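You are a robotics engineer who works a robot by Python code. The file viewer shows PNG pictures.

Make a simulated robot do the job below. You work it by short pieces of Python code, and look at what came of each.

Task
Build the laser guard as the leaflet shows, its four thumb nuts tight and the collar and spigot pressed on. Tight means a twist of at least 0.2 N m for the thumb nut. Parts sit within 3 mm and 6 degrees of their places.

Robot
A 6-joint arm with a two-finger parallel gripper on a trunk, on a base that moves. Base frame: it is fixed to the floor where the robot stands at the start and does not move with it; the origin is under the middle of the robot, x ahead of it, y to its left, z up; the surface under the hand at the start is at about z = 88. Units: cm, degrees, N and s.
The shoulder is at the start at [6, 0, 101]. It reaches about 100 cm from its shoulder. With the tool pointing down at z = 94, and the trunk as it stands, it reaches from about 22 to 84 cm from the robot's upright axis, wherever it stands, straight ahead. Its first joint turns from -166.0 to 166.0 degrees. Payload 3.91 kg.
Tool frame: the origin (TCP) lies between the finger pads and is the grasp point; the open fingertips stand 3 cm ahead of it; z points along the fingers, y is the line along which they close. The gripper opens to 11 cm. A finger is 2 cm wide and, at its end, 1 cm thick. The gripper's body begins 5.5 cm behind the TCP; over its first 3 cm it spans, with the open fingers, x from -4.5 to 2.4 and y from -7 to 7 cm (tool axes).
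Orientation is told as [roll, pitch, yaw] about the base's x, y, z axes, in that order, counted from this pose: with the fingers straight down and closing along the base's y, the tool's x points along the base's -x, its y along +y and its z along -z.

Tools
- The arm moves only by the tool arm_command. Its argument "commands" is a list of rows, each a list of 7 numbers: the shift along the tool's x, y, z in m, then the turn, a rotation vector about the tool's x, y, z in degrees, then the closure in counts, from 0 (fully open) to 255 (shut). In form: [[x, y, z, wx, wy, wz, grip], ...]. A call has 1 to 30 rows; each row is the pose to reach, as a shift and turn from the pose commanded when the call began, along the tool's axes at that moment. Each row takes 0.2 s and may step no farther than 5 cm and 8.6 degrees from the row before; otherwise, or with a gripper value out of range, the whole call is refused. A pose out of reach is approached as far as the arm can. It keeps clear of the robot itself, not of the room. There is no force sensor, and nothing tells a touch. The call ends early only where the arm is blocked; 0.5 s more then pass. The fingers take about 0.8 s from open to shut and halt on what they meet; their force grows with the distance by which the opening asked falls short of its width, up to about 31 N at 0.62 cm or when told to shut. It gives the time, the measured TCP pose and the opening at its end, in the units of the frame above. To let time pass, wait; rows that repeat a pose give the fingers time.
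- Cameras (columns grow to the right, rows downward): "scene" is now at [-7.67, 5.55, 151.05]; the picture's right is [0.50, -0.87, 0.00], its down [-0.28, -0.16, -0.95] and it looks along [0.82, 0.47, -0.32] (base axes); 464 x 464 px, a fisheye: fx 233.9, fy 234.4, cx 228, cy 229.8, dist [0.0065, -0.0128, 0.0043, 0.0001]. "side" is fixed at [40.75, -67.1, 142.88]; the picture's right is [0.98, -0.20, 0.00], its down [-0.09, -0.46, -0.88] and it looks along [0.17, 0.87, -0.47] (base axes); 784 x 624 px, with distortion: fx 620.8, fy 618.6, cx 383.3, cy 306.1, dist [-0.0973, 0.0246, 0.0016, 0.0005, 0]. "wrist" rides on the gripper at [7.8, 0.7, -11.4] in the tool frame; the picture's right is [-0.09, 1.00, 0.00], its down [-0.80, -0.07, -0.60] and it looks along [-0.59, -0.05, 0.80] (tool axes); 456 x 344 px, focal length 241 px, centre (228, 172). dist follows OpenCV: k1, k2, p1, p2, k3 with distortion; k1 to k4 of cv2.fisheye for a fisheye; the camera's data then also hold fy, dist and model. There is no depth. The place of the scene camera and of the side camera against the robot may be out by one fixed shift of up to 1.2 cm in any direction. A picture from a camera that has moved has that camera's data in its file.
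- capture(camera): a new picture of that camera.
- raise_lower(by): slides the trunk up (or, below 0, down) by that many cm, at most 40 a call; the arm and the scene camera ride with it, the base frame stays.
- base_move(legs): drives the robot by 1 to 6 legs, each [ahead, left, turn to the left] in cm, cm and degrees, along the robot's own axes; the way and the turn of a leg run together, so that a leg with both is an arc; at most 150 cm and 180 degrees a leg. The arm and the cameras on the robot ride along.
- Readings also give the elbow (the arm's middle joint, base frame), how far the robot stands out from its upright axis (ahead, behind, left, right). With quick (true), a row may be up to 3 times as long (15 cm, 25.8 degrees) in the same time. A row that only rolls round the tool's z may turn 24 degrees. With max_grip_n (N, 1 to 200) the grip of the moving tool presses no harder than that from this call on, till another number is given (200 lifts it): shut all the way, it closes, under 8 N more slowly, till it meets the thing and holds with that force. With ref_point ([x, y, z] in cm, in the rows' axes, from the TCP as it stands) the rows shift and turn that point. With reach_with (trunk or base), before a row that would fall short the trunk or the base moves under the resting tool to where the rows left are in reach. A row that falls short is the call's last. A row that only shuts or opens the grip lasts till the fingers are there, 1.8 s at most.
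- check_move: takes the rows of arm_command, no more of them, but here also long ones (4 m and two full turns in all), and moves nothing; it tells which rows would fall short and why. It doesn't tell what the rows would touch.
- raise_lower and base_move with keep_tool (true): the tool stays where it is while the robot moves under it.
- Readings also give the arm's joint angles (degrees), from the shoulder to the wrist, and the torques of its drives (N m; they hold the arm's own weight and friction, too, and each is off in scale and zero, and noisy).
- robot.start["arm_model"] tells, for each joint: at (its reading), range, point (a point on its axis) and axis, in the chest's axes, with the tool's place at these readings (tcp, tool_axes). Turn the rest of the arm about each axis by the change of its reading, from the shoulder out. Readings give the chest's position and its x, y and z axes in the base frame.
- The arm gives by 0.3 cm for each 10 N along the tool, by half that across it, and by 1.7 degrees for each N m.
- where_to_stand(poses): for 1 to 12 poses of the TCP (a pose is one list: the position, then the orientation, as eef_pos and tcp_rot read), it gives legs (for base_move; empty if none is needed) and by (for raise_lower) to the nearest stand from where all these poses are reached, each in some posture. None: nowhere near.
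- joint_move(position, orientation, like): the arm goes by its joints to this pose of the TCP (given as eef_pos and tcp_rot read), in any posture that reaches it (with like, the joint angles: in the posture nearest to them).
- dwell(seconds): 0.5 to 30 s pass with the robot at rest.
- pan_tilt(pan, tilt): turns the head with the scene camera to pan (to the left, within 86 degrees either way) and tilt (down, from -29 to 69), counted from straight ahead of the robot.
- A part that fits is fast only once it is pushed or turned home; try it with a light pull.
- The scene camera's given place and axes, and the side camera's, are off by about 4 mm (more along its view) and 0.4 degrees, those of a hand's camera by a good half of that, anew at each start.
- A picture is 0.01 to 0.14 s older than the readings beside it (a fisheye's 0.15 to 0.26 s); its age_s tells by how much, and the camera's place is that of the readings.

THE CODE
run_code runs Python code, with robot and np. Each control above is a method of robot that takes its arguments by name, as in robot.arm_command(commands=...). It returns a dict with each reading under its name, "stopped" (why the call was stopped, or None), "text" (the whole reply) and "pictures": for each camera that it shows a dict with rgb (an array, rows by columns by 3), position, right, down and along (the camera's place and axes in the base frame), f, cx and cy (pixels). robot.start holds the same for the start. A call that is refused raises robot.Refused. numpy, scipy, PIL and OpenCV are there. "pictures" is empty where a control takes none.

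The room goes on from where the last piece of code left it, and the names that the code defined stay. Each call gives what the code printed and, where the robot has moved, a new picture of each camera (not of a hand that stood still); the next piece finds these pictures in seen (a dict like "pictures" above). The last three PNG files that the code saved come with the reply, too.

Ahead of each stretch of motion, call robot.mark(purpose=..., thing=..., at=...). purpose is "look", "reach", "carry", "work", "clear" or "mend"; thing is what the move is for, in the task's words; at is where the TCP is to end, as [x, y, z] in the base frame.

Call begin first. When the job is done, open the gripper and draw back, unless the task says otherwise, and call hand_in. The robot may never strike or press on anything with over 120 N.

Request:
begin()

```text
The code runs in /workdir/runs/start0.
time: 0.0
eef_pos: [49.6, 52.25, 114.71]
tcp_rot: [-0.1, 0.1, 0.0]
finger_gap: 10.99
joint angles: [-55.6, 52.7, 0.0, 22.4, 0.0, 104.8, 55.6]
joint torques: [2.15, -24.76, -0.71, -8.16, -1.03, 0.61, -0.31]
elbow: [23.23, 25.79, 130.77]
trunk travel left (down, up): [-42.5, 11.5]
robot x, y, heading: [0.26, -0.02, 0.0]
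stands out: [54.5, 28.0, 60.9, 28.0]
chest position: [0.11, 0.25, 100.87]
chest axes: [[1.0, 0.0, -0.0009], [0.0, 1.0, -0.002], [0.0009, 0.002, 1.0]]
head pan, tilt: [29.7, 18.7]
at 0 s; pictures: scene, wrist, side
```

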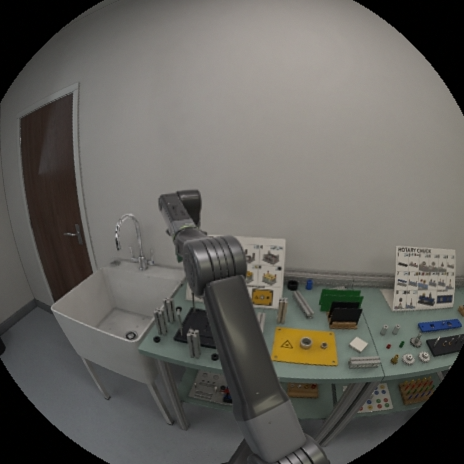

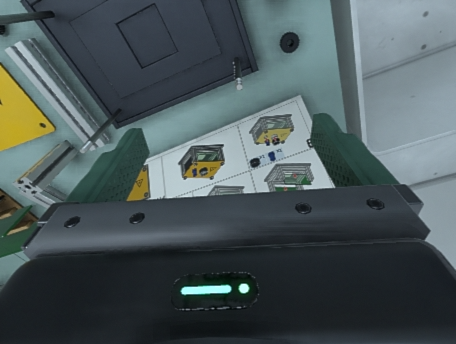

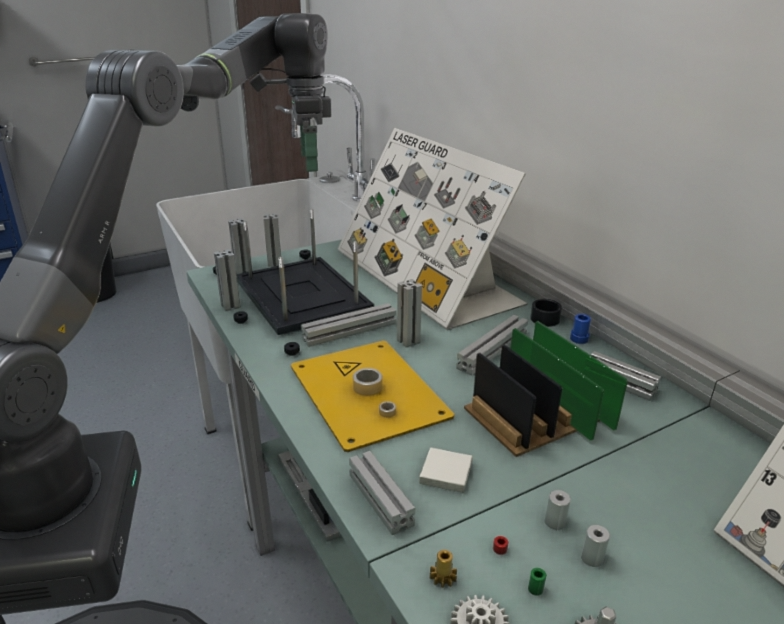

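```python
import cv2, json
from PIL import Image
S=robot.start
print(S.keys())
for k,v in S.items():
    if k not in('pictures','text'): print(k,v)
for k,v in S['pictures'].items():
    print(k,{a:b for a,b in v.items() if a!='rgb'})
def crop(img,x0,y0,x1,y1,s,name):
    c=img[y0:y1,x0:x1]
    c=cv2.resize(c,None,fx=s,fy=s,interpolation=cv2.INTER_CUBIC)
    Image.fromarray(c).save(name)
P0=S['pictures']
crop(P0['side']['rgb'],320,110,540,340,5,'a.png')
crop(P0['side']['rgb'],180,180,460,460,4,'b.png')
crop(P0['side']['rgb'],400,270,680,550,4,'c.png')
```

```text
dict_keys(['stopped', 'text', 'time', 'eef_pos', 'tcp_rot', 'finger_gap', 'joint angles', 'joint torques', 'elbow', 'trunk travel left (down, up)', 'robot x, y, heading', 'stands out', 'chest position', 'chest axes', 'head pan, tilt', 'pictures', 'arm_model'])
stopped None
time 0.0
eef_pos [49.6, 52.25, 114.71]
tcp_rot [-0.1, 0.1, 0.0]
finger_gap 10.99
joint angles [-55.6, 52.7, 0.0, 22.4, 0.0, 104.8, 55.6]
joint torques [2.15, -24.76, -0.71, -8.16, -1.03, 0.61, -0.31]
elbow [23.23, 25.79, 130.77]
trunk travel left (down, up) [-42.5, 11.5]
robot x, y, heading [0.26, -0.02, 0.0]
stands out [54.5, 28.0, 60.9, 28.0]
chest position [0.11, 0.25, 100.87]
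chest axes [[1.0, 0.0, -0.0009], [0.0, 1.0, -0.002], [0.0009, 0.002, 1.0]]
head pan, tilt [29.7, 18.7]
arm_model {'at': [-55.57, 52.73, 0.0, 22.41, 0.03, 104.81, 55.58], 'range': [[-164.0, 164.0], [-84.0, 118.0], [0.0, 0.0], [2.0, 152.0], [-164.0, 164.0], [-115.0, 115.0], [-172.0, 172.0]], 'point': [[5.92, -0.16, -17.98], [5.91, -0.2, 0.02], [11.7, 8.25, 7.85], [23.51, 25.47, 30.1], [30.53, 35.72, 28.25], [49.28, 51.54, 34.57], [49.28, 51.56, 27.57]], 'axis': [[0.0009, 0.002, -1.0], [-0.8249, 0.5653, 0.0003], [0.0, 0.0, 0.0], [-0.8249, 0.5653, 0.0003], [0.5462, 0.7968, 0.2585], [-0.8249, 0.5652, 0.0008], [0.001, 0.0029, -1.0]], 'slides': [False, False, False, False, False, False, False], 'tcp': [49.3, 51.6, 14.07], 'tool_axes': [[-1.0, 0.0, -0.001], [0.0, 1.0, 0.0029], [0.001, 0.0029, -1.0]]}
scene {'position': array([ -7.67,   5.55, 151.05]), 'right': array([ 0.496 , -0.8683,  0.0012]), 'down': array([-0.2788, -0.1606, -0.9468]), 'along': array([ 0.8223,  0.4693, -0.3218]), 'f': 233.9, 'cx': 228.0, 'cy': 229.8, 'fy': 234.4, 'dist': array([ 0.0065, -0.0128,  0.0043,  0.0001]), 'model': 'fisheye', 'age_s': 0.181}
wrist {'position': array([ 41.79,  52.81, 126.22]), 'right': array([ 0.0872,  0.9962, -0.0017]), 'down': array([ 0.8014, -0.0692,  0.5941]), 'along': array([ 0.5917, -0.0533, -0.8044]), 'f': 241.1, 'cx': 228.0, 'cy': 172.0, 'age_s': 0.033}
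side {'position': array([ 40.75, -67.1 , 142.88]), 'right': array([ 0.9805, -0.1963,  0.    ]), 'down': array([-0.0921, -0.46  , -0.8831]), 'along': array([ 0.1734,  0.8659, -0.4692]), 'f': 620.8, 'cx': 383.3, 'cy': 306.1, 'fy': 618.6, 'dist': array([-0.0973,  0.0246,  0.0016,  0.0005,  0.    ]), 'model': 'radial', 'age_s': 0.064}
at 0 s; pictures: a.png, b.png, c.png
```

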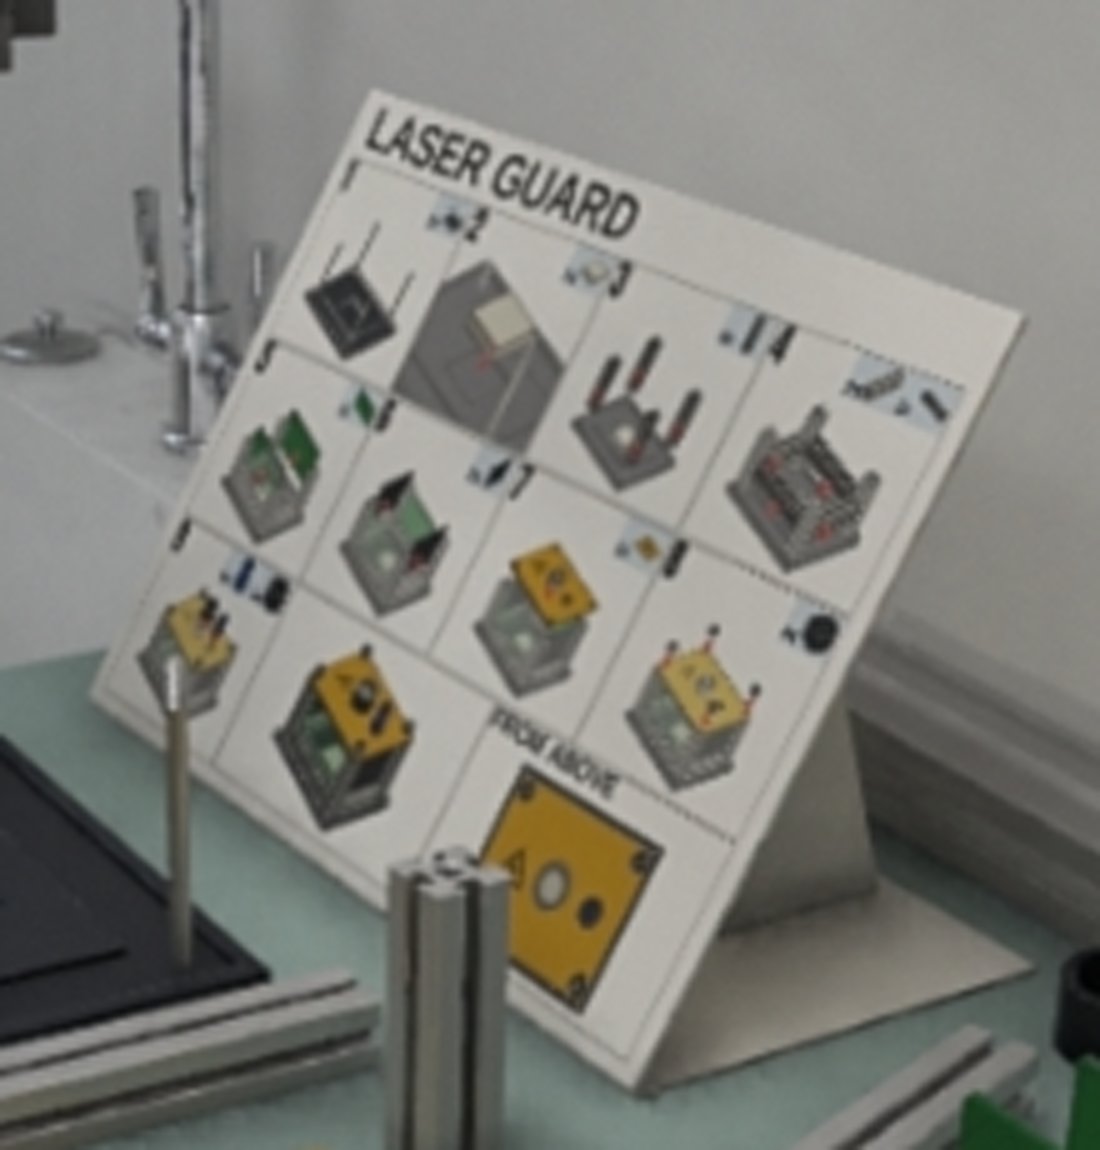

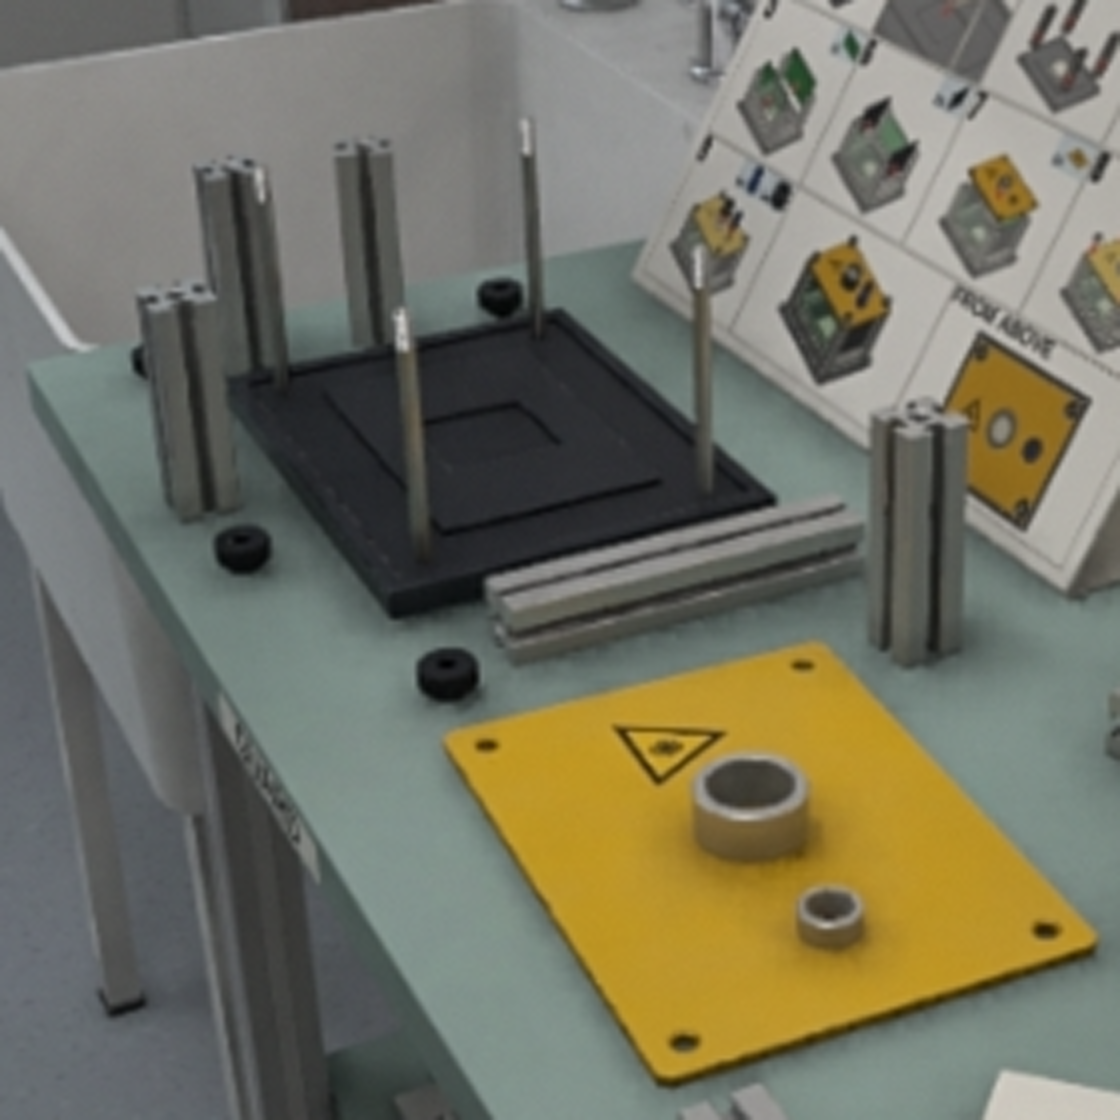

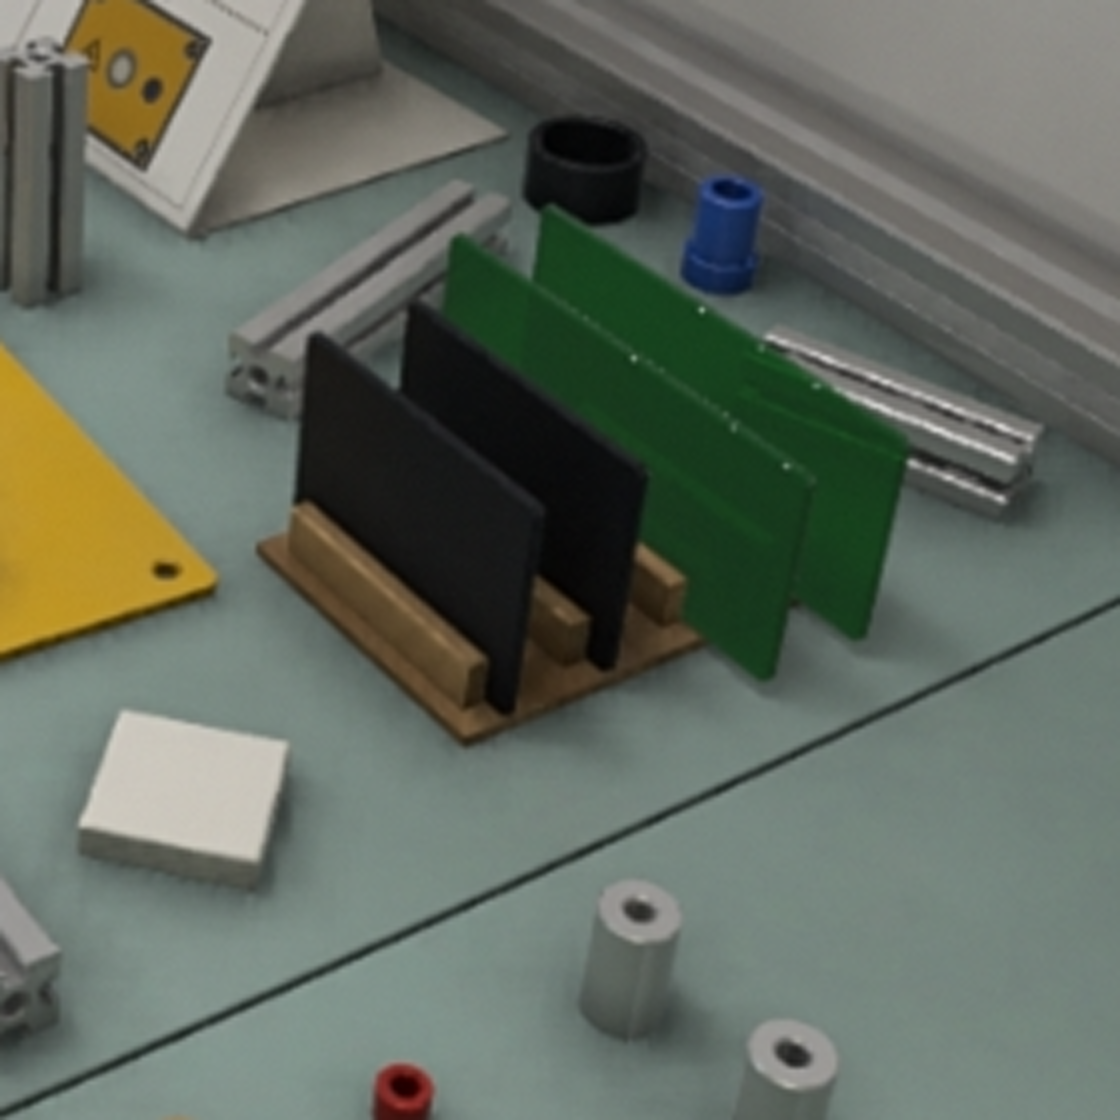

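```python
def cam_axes(c):
    R=np.array([c['right'],c['down'],c['along']],float)
    u,s,vt=np.linalg.svd(R); return u@vt
def project(c,P):
    P=np.atleast_2d(np.asarray(P,float)); R=cam_axes(c)
    q=(P-np.array(c['position']))@R.T
    fx=c['f']; fy=c.get('fy',fx); m=c.get('model')
    if m=='fisheye':
        r=np.hypot(q[:,0],q[:,1]); th=np.arctan2(r,q[:,2]); k=c['dist']
        td=th*(1+k[0]*th**2+k[1]*th**4+k[2]*th**6+k[3]*th**8)
        x=q[:,0]/np.maximum(r,1e-9)*td; y=q[:,1]/np.maximum(r,1e-9)*td
    else:
        x=q[:,0]/q[:,2]; y=q[:,1]/q[:,2]
        if m=='radial':
            k1,k2,p1,p2,k3=c['dist']; r2=x*x+y*y; g=1+k1*r2+k2*r2**2+k3*r2**3
            x,y=x*g+2*p1*x*y+p2*(r2+2*x*x), y*g+p1*(r2+2*y*y)+2*p2*x*y
    return np.stack([fx*x+c['cx'],fy*y+c['cy']],1)
def rays(c,uv):
    uv=np.atleast_2d(np.asarray(uv,float)); R=cam_axes(c)
    fx=c['f']; fy=c.get('fy',fx); m=c.get('model')
    K=np.array([[fx,0,c['cx']],[0,fy,c['cy']],[0,0,1.]])
    if m=='fisheye':
        xy=cv2.fisheye.undistortPoints(uv.reshape(-1,1,2),K,np.array(c['dist'],float)).reshape(-1,2)
    elif m=='radial':
        xy=cv2.undistortPoints(uv.reshape(-1,1,2),K,np.array(c['dist'],float)).reshape(-1,2)
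    else:
        xy=(uv-[c['cx'],c['cy']])/[fx,fy]
    d=np.c_[xy,np.ones(len(xy))]@R
    return d/np.linalg.norm(d,axis=1,keepdims=True)
def onz(c,uv,z):
    d=rays(c,uv); p=np.array(c['position'],float)
    t=(z-p[2])/d[:,2]; return p+d*t[:,None]
def tri(obs):
    A=np.zeros((3,3));b=np.zeros(3)
    for c,uv in obs:
        d=rays(c,uv)[0]; M=np.eye(3)-np.outer(d,d); A+=M; b+=M@np.array(c['position'])
    X=np.linalg.solve(A,b)
    return X,[np.round(project(c,X)[0]-uv,1) for c,uv in obs]
def ortho(c,x0,x1,y0,y1,z,ppc,grid=5):
    # picture: up=+x, left=+y
    H=int((x1-x0)*ppc);W=int((y1-y0)*ppc)
    xs=x1-(np.arange(H))/ppc; ys=y1-(np.arange(W))/ppc
    X,Y=np.meshgrid(xs,ys,indexing='ij')
    uv=project(c,np.stack([X.ravel(),Y.ravel(),np.full(X.size,z)],1)).astype(np.float32)
    im=cv2.remap(c['rgb'],uv[:,0].reshape(H,W),uv[:,1].reshape(H,W),cv2.INTER_CUBIC)
    if grid:
        for x in np.arange(np.ceil(x0/grid)*grid,x1,grid):
            r=int(round((x1-x)*ppc)); cv2.line(im,(0,r),(8,r),(255,0,0),1); cv2.putText(im,'%g'%x,(10,r+4),0,0.4,(255,0,0),1)
            for y in np.arange(np.ceil(y0/grid)*grid,y1,grid):
                cv2.circle(im,(int(round((y1-y)*ppc)),r),1,(255,0,0),-1)
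        for y in np.arange(np.ceil(y0/grid)*grid,y1,grid):
            r=int(round((y1-y)*ppc)); cv2.line(im,(r,0),(r,8),(255,0,0),1); cv2.putText(im,'%g'%y,(r-8,20),0,0.4,(255,0,0),1)
    return im
def save(im,n): Image.fromarray(im).save(n)
src=np.float32([[320+372/5,110+88/5],[320+1026/5,110+315/5],[320+640/5,110+1095/5],[320+88/5,110+692/5]])
W,H=1400,1100
M=cv2.getPerspectiveTransform(src,np.float32([[0,0],[W,0],[W,H],[0,H]]))
save(cv2.warpPerspective(P0['side']['rgb'],M,(W,H),flags=cv2.INTER_CUBIC),'a.png')
save(ortho(P0['side'],30,95,-25,75,88,14),'b.png')
crop(P0['wrist']['rgb'],0,0,456,240,3,'c.png')
```

```text
at 0 s; pictures: a.png, b.png, c.png
```

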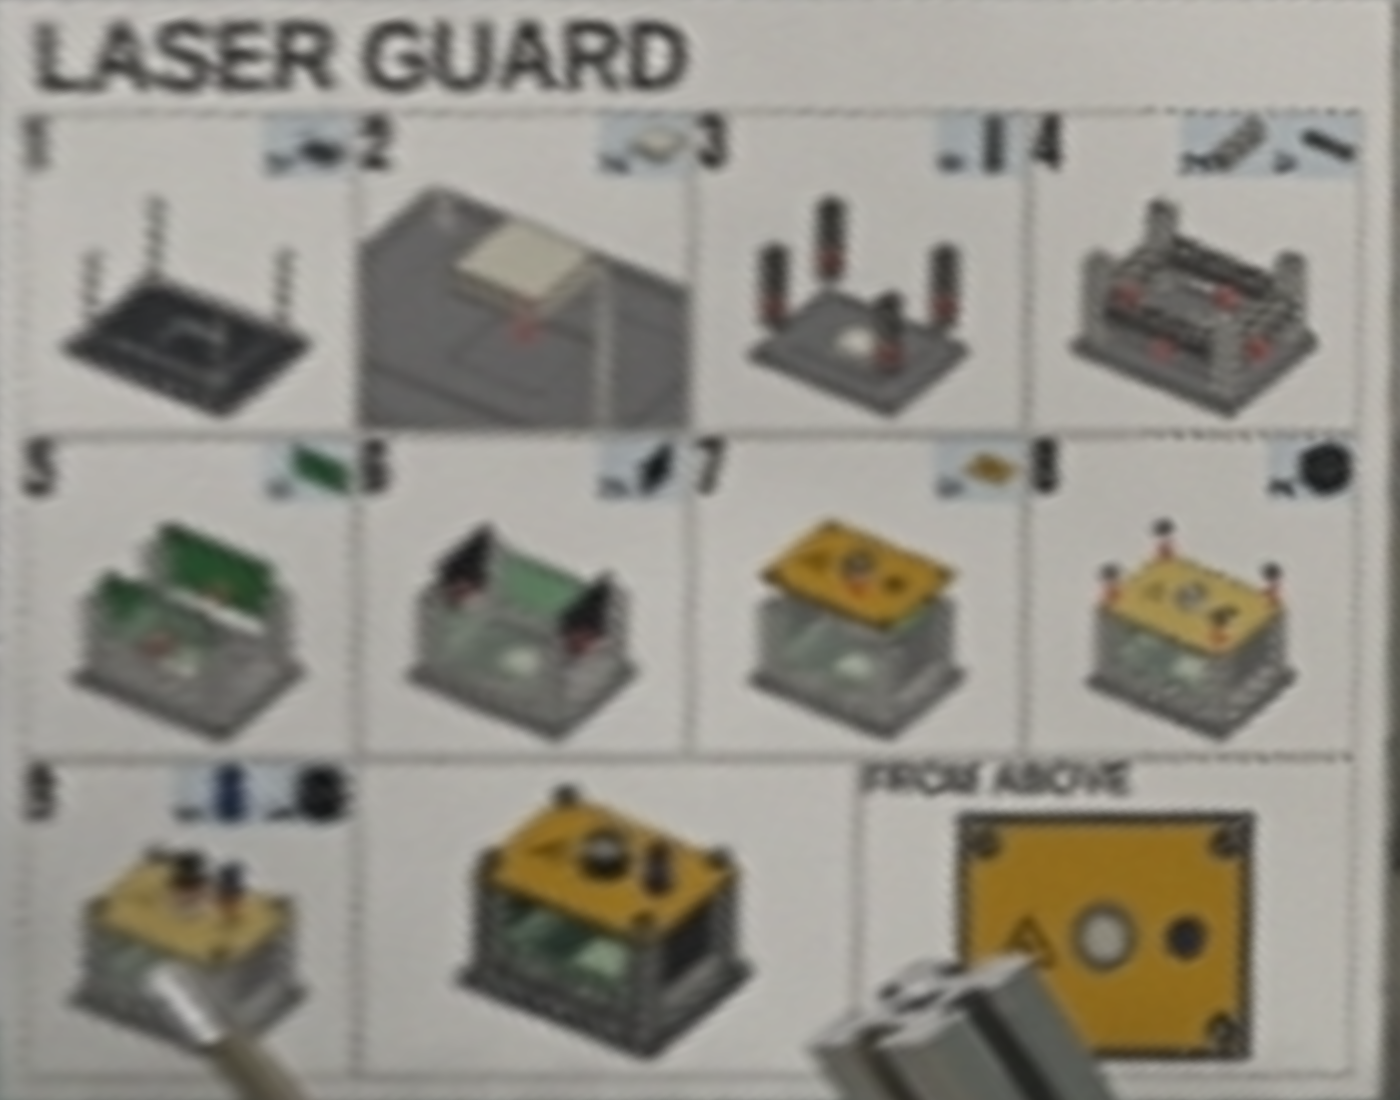

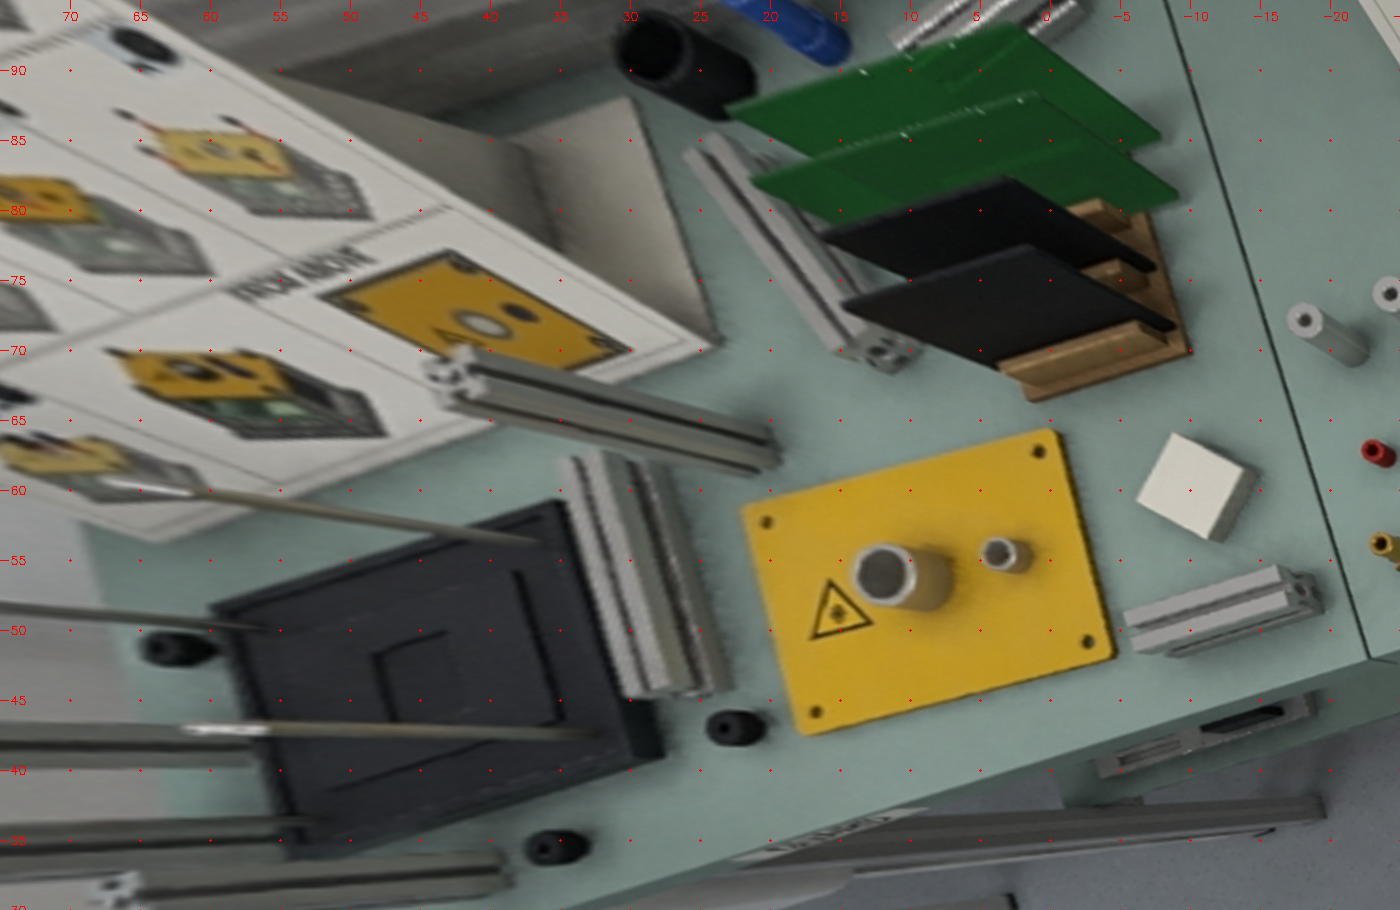

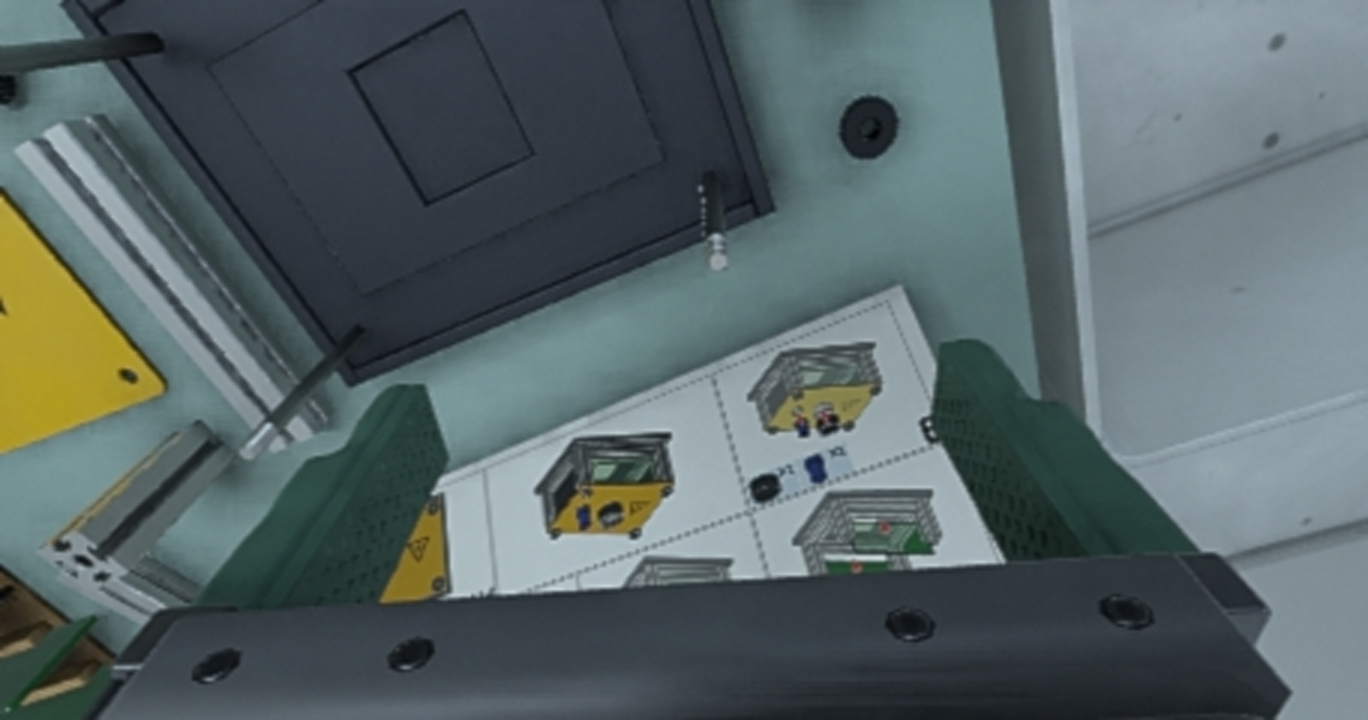

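```python
crop(P0['scene']['rgb'],130,230,400,464,5,'a.png')
crop(P0['side']['rgb'],0,300,440,624,3,'b.png')
save(ortho(P0['scene'],20,105,-30,75,88,12),'c.png')
```

```text
at 0 s; pictures: a.png, b.png, c.png
```

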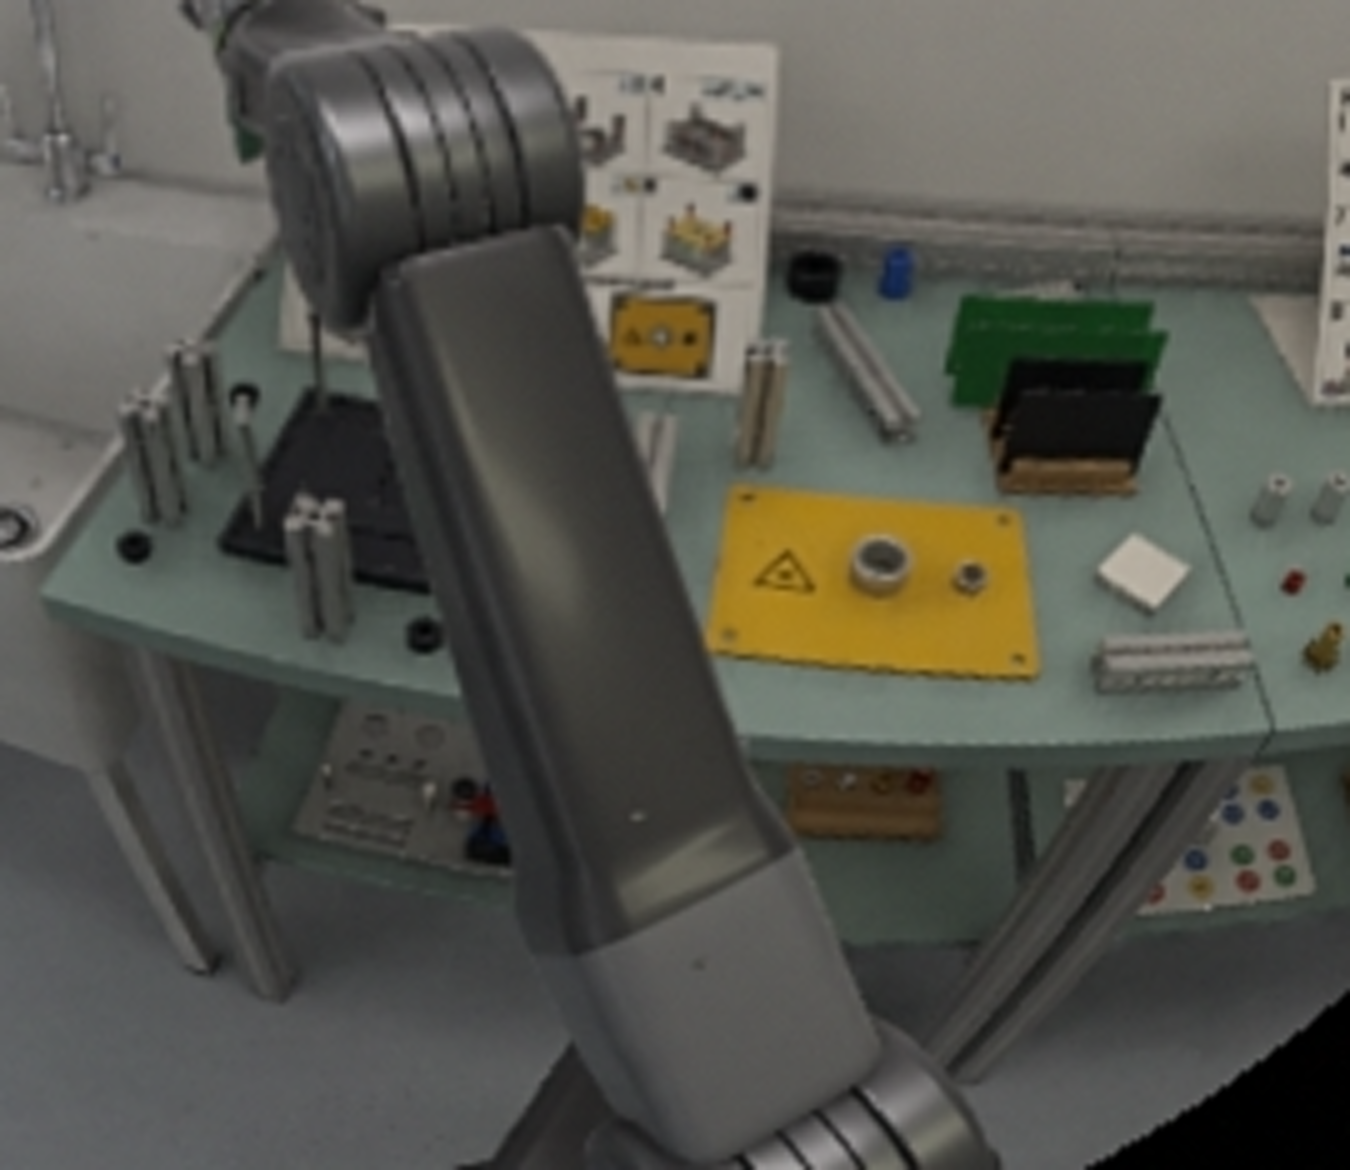

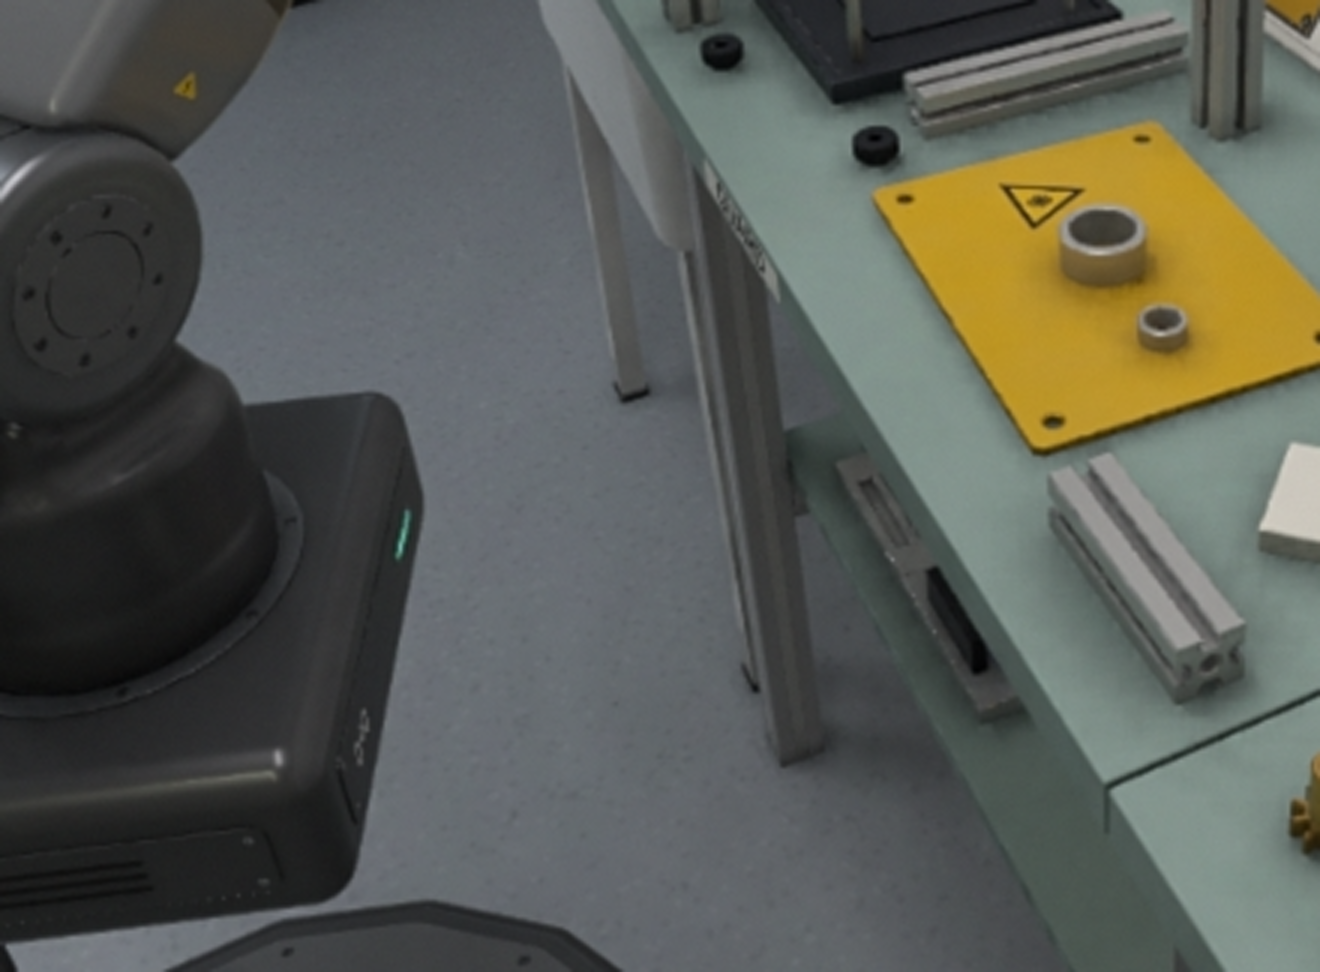

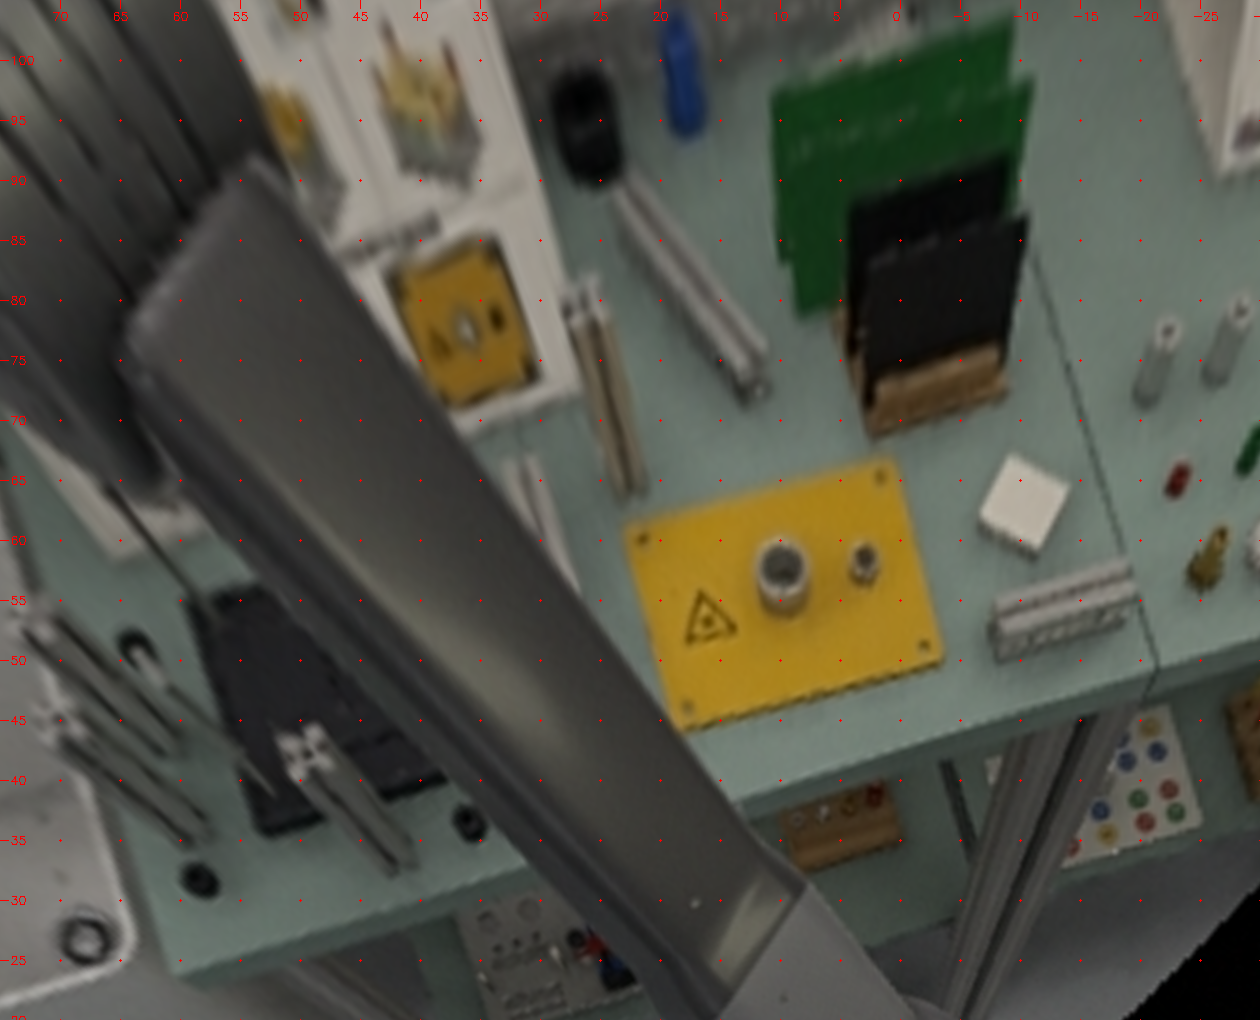

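```python
sc,sd,wr=P0['scene'],P0['side'],P0['wrist']
th=np.radians(16.7); U=np.array([np.cos(th),np.sin(th),0]); V=np.array([-np.sin(th),np.cos(th),0])
for n,p in [('legR',onz(sc,[323,445],0)[0]),('legL',onz(sc,[185.6,429.6],0)[0]),('legL side',onz(sd,[261,555],0)[0])]:
    print(n,p.round(1),p@U,p@V)
# lid holes
print(tri([(sd,[180+803/4,180+665/4]),(sc,[130+747/5,230+497/5]),(wr,[127/3,376/3])]))
print(tri([(sd,[180+803/4,180+665/4]),(wr,[127/3,376/3])]))
print(tri([(sd,[180+1046/4,180+930/4]),(sc,[130+1003/5,230+519/5])]))
print(tri([(sd,[180+684/4,180+1043/4]),(sc,[130+1019/5,230+659/5])]))
print('rod tip',tri([(sd,[180+527/4,180+120/4]),(wr,[718/3,262/3])]),tri([(sd,[180+700/4,180+248/4]),(wr,[248/3,452/3])]))
print('rod foot',tri([(sd,[180+538/4,180+337/4]),(wr,[709/3,177/3])]),tri([(sd,[180+706/4,180+491/4]),(wr,[358/3,330/3])]),tri([(sd,[180+423/4,180+560/4]),(wr,[158/3,43/3])]))
print('nut',tri([(sd,[180+500/4,180+287/4]),(wr,[870/3,128/3]),(sc,[130+244/5,230+391/5])]))
print('chest corner',onz(sd,[385/3,300+395/3],83), onz(sd,[280/3,300+755/3],83))
print(robot.where_to_stand(poses=[[93,17,91.5,0,0,0],[90,24,91.5,0,0,0],[94,3,91.5,0,0,90],[31,40,98,0,0,0],[30,57,91.5,0,0,0]]))
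```

```text
legR [ 58.3 -22.8   0. ] 49.26711010248663 -38.58913824436025
legL [32.1 58.3  0. ] 47.504051234389486 46.61278681001118
legL side [30.2 56.2  0. ] 45.11089792576481 45.1563582170989
(array([57.54707329, 20.17020373, 88.93954314]), [array([-1.4, -4.7]), array([0.9, 2.9]), array([3.1, 4. ])])
(array([57.35996764, 19.42503208, 88.33329549]), [array([-1.7,  0.7]), array([0.6, 1.8])])
(array([63.41110943,  1.2478653 , 88.44806557]), [array([ 3.3, -5.2]), array([0.2, 2.2])])
(array([49.73732584, -2.43396251, 88.39786202]), [array([ 3.4, -4.6]), array([0.2, 2.1])])
rod tip (array([ 49.80438507,  53.25915251, 101.27752475]), [array([-1.2,  0.5]), array([0.2, 2.7])]) (array([ 55.6557217 ,  33.96263882, 101.40915552]), [array([-1.3,  0.7]), array([0.5, 2.1])])
rod foot (array([49.65760942, 53.28132147, 89.18740438]), [array([-1.7,  0.5]), array([0.2, 2.8])]) (array([55.57691383, 34.01353944, 89.20787302]), [array([-1.8,  0.8]), array([0.6, 2.3])]) (array([42.2570969 , 30.08898997, 89.26545193]), [array([-1.9,  0.2]), array([1.3, 3.1])])
nut (array([48.39265789, 60.76007979, 89.9259505 ]), [array([-1.3, -3.1]), array([1.1, 5.2]), array([0.4, 2.3])])
chest corner [[17.17158814 11.2797941  83.        ]] [[ 16.3469209  -11.50534841  83.        ]]
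{'stopped': None, 'text': 'legs: [[30.0, 7.5, 0.0]]\nby: -10.0', 'legs': [[30.0, 7.5, 0.0]], 'by': -10.0, 'pictures': {}}
at 0 s; pictures: scene, wrist, side
```

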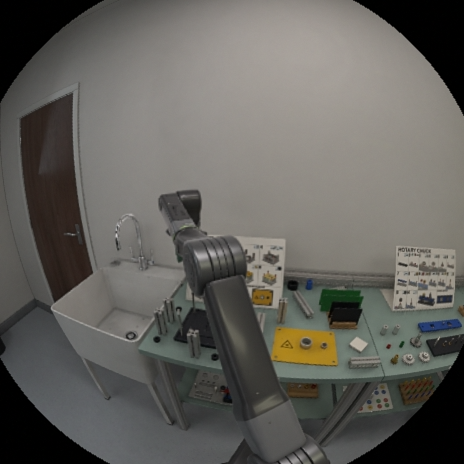

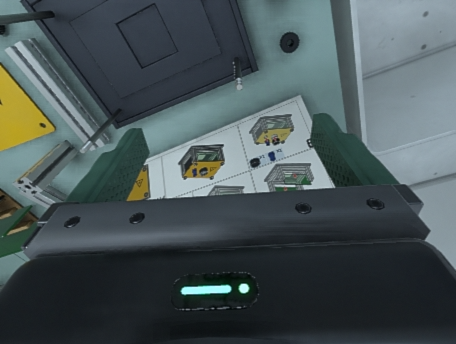

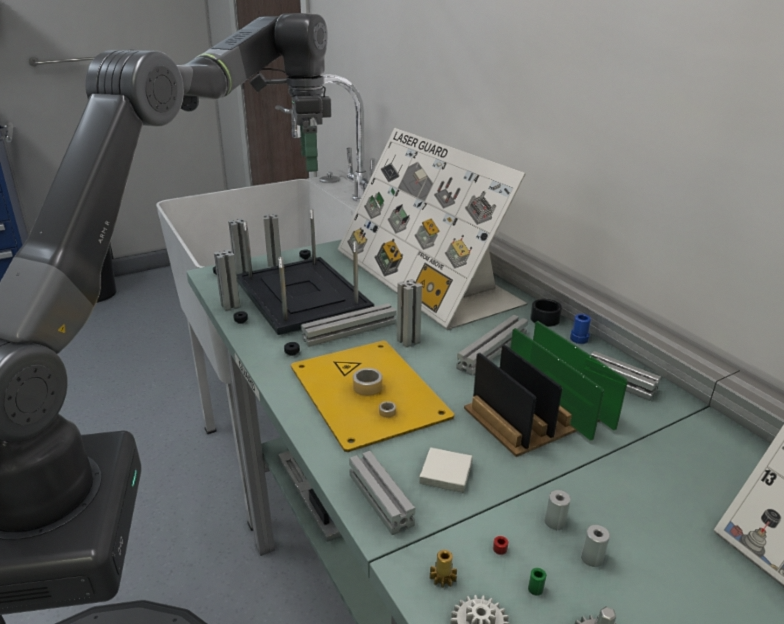

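```python
from scipy.spatial.transform import Rotation as Rot, Slerp
import pickle
R0=np.diag([-1.,1,-1])
def rpy2R(r): return Rot.from_euler('xyz',r,degrees=True).as_matrix()@R0
def R2rpy(R): return Rot.from_matrix(R@R0.T).as_euler('xyz',degrees=True)
VIEWS=[]
def keep(r,pics,name):
    VIEWS.append(dict(name=name,p=np.array(r['eef_pos'],float),rpy=np.array(r['tcp_rot'],float),gap=r['finger_gap'],pics=pics,r={k:v for k,v in r.items() if k not in('pictures','text')}))
    return len(VIEWS)-1
keep(S,P0,'start')
robot.mark(purpose='reach',thing='white tile',at=[60,-11,91.5])
r=robot.base_move(legs=[[13.3,4.0,0]])
print(r['text']); print(r['pictures'].keys())
c=robot.capture(camera='wrist'); print(c.keys()); print(c['text'])
```

```text
time: 1.7
eef_pos: [62.58, 56.12, 114.77]
tcp_rot: [-0.1, 0.1, 0.1]
finger_gap: 10.99
joint angles: [-55.6, 52.8, 0.0, 22.3, 0.0, 105.0, 55.6]
joint torques: [1.88, -25.37, -0.95, -8.05, -1.03, 0.6, -0.27]
elbow: [36.51, 29.81, 130.88]
trunk travel left (down, up): [-42.5, 11.5]
robot x, y, heading: [13.1, 4.08, 0.2]
stands out: [54.6, 28.0, 60.9, 28.0]
chest position: [13.24, 4.26, 100.93]
chest axes: [[1.0, 0.0013, -0.0011], [-0.0013, 1.0, -0.002], [0.0011, 0.0021, 1.0]]
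head pan, tilt: [29.7, 18.7]
dict_keys([])
dict_keys(['stopped', 'text', 'taken', 'pictures'])
taken
at 2 s; pictures: scene, wrist, side
```

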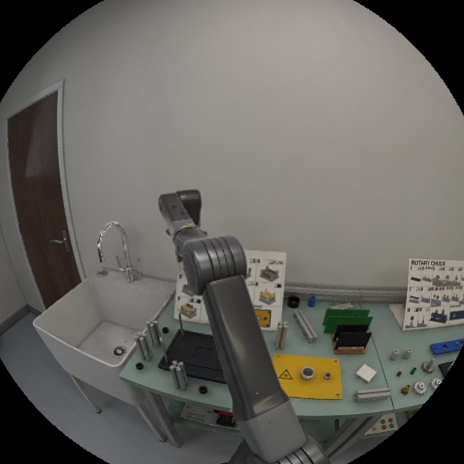

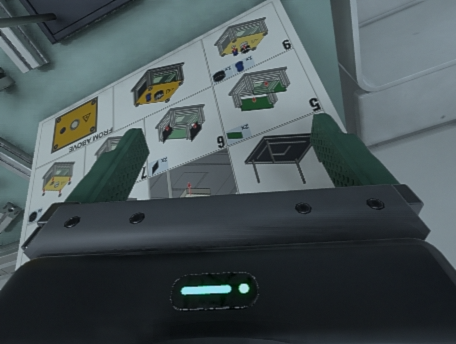

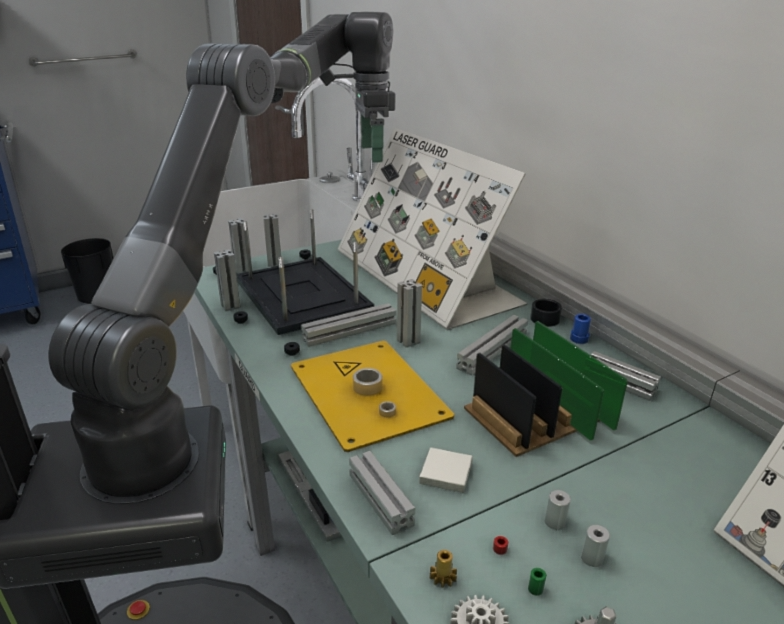

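```python
keep(r,dict(seen),'afterbase')
print({k:v for k,v in c['pictures']['wrist'].items() if k!='rgb'})
print({k:v for k,v in seen['wrist'].items() if k!='rgb'})
print({k:v for k,v in seen['scene'].items() if k!='rgb'})
im=seen['wrist']['rgb'][0:230,20:360]
im=cv2.resize(im,None,fx=4.5,fy=4.5,interpolation=cv2.INTER_LANCZOS4)[::-1,::-1]
save(np.ascontiguousarray(im),'a.png')
a=c['pictures']['wrist']['rgb'].astype(float);b=seen['wrist']['rgb'].astype(float)
print('diff',np.abs(a-b).mean())
def tool_cam(v):
    R=rpy2R(v['rpy']); w=v['pics']['wrist']
    return (w['position']-v['p'])@R, cam_axes(w)@R
for v in VIEWS: print(*[x.round(4) for x in tool_cam(v)])
```

```text
{'position': array([ 54.92,  56.91, 126.25]), 'right': array([ 0.0853,  0.9963, -0.0034]), 'down': array([ 0.8029, -0.0668,  0.5924]), 'along': array([ 0.59  , -0.0534, -0.8057]), 'f': 241.1, 'cx': 228.0, 'cy': 172.0, 'age_s': 0.03}
{'position': array([ 54.92,  56.91, 126.25]), 'right': array([ 0.0853,  0.9963, -0.0034]), 'down': array([ 0.8029, -0.0668,  0.5924]), 'along': array([ 0.59  , -0.0534, -0.8057]), 'f': 241.1, 'cx': 228.0, 'cy': 172.0, 'age_s': 0.03}
{'position': array([  5.51,   9.59, 151.05]), 'right': array([ 0.4971, -0.8677,  0.0012]), 'down': array([-0.2788, -0.1611, -0.9467]), 'along': array([ 0.8217,  0.4703, -0.322 ]), 'f': 233.9, 'cx': 228.0, 'cy': 229.8, 'fy': 234.4, 'dist': array([ 0.0065, -0.0128,  0.0043,  0.0001]), 'model': 'fisheye', 'age_s': 0.178}
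diff 4.241045321637427
[  7.8301   0.5399 -11.4973] [[-8.730e-02  9.962e-01 -2.000e-04]
 [-8.004e-01 -7.020e-02 -5.954e-01]
 [-5.931e-01 -5.180e-02  8.034e-01]]
[  7.6786   0.7834 -11.468 ] [[-0.0871  0.9962  0.0015]
 [-0.8017 -0.0692 -0.5937]
 [-0.5913 -0.053   0.8047]]
at 2 s; pictures: a.png
```

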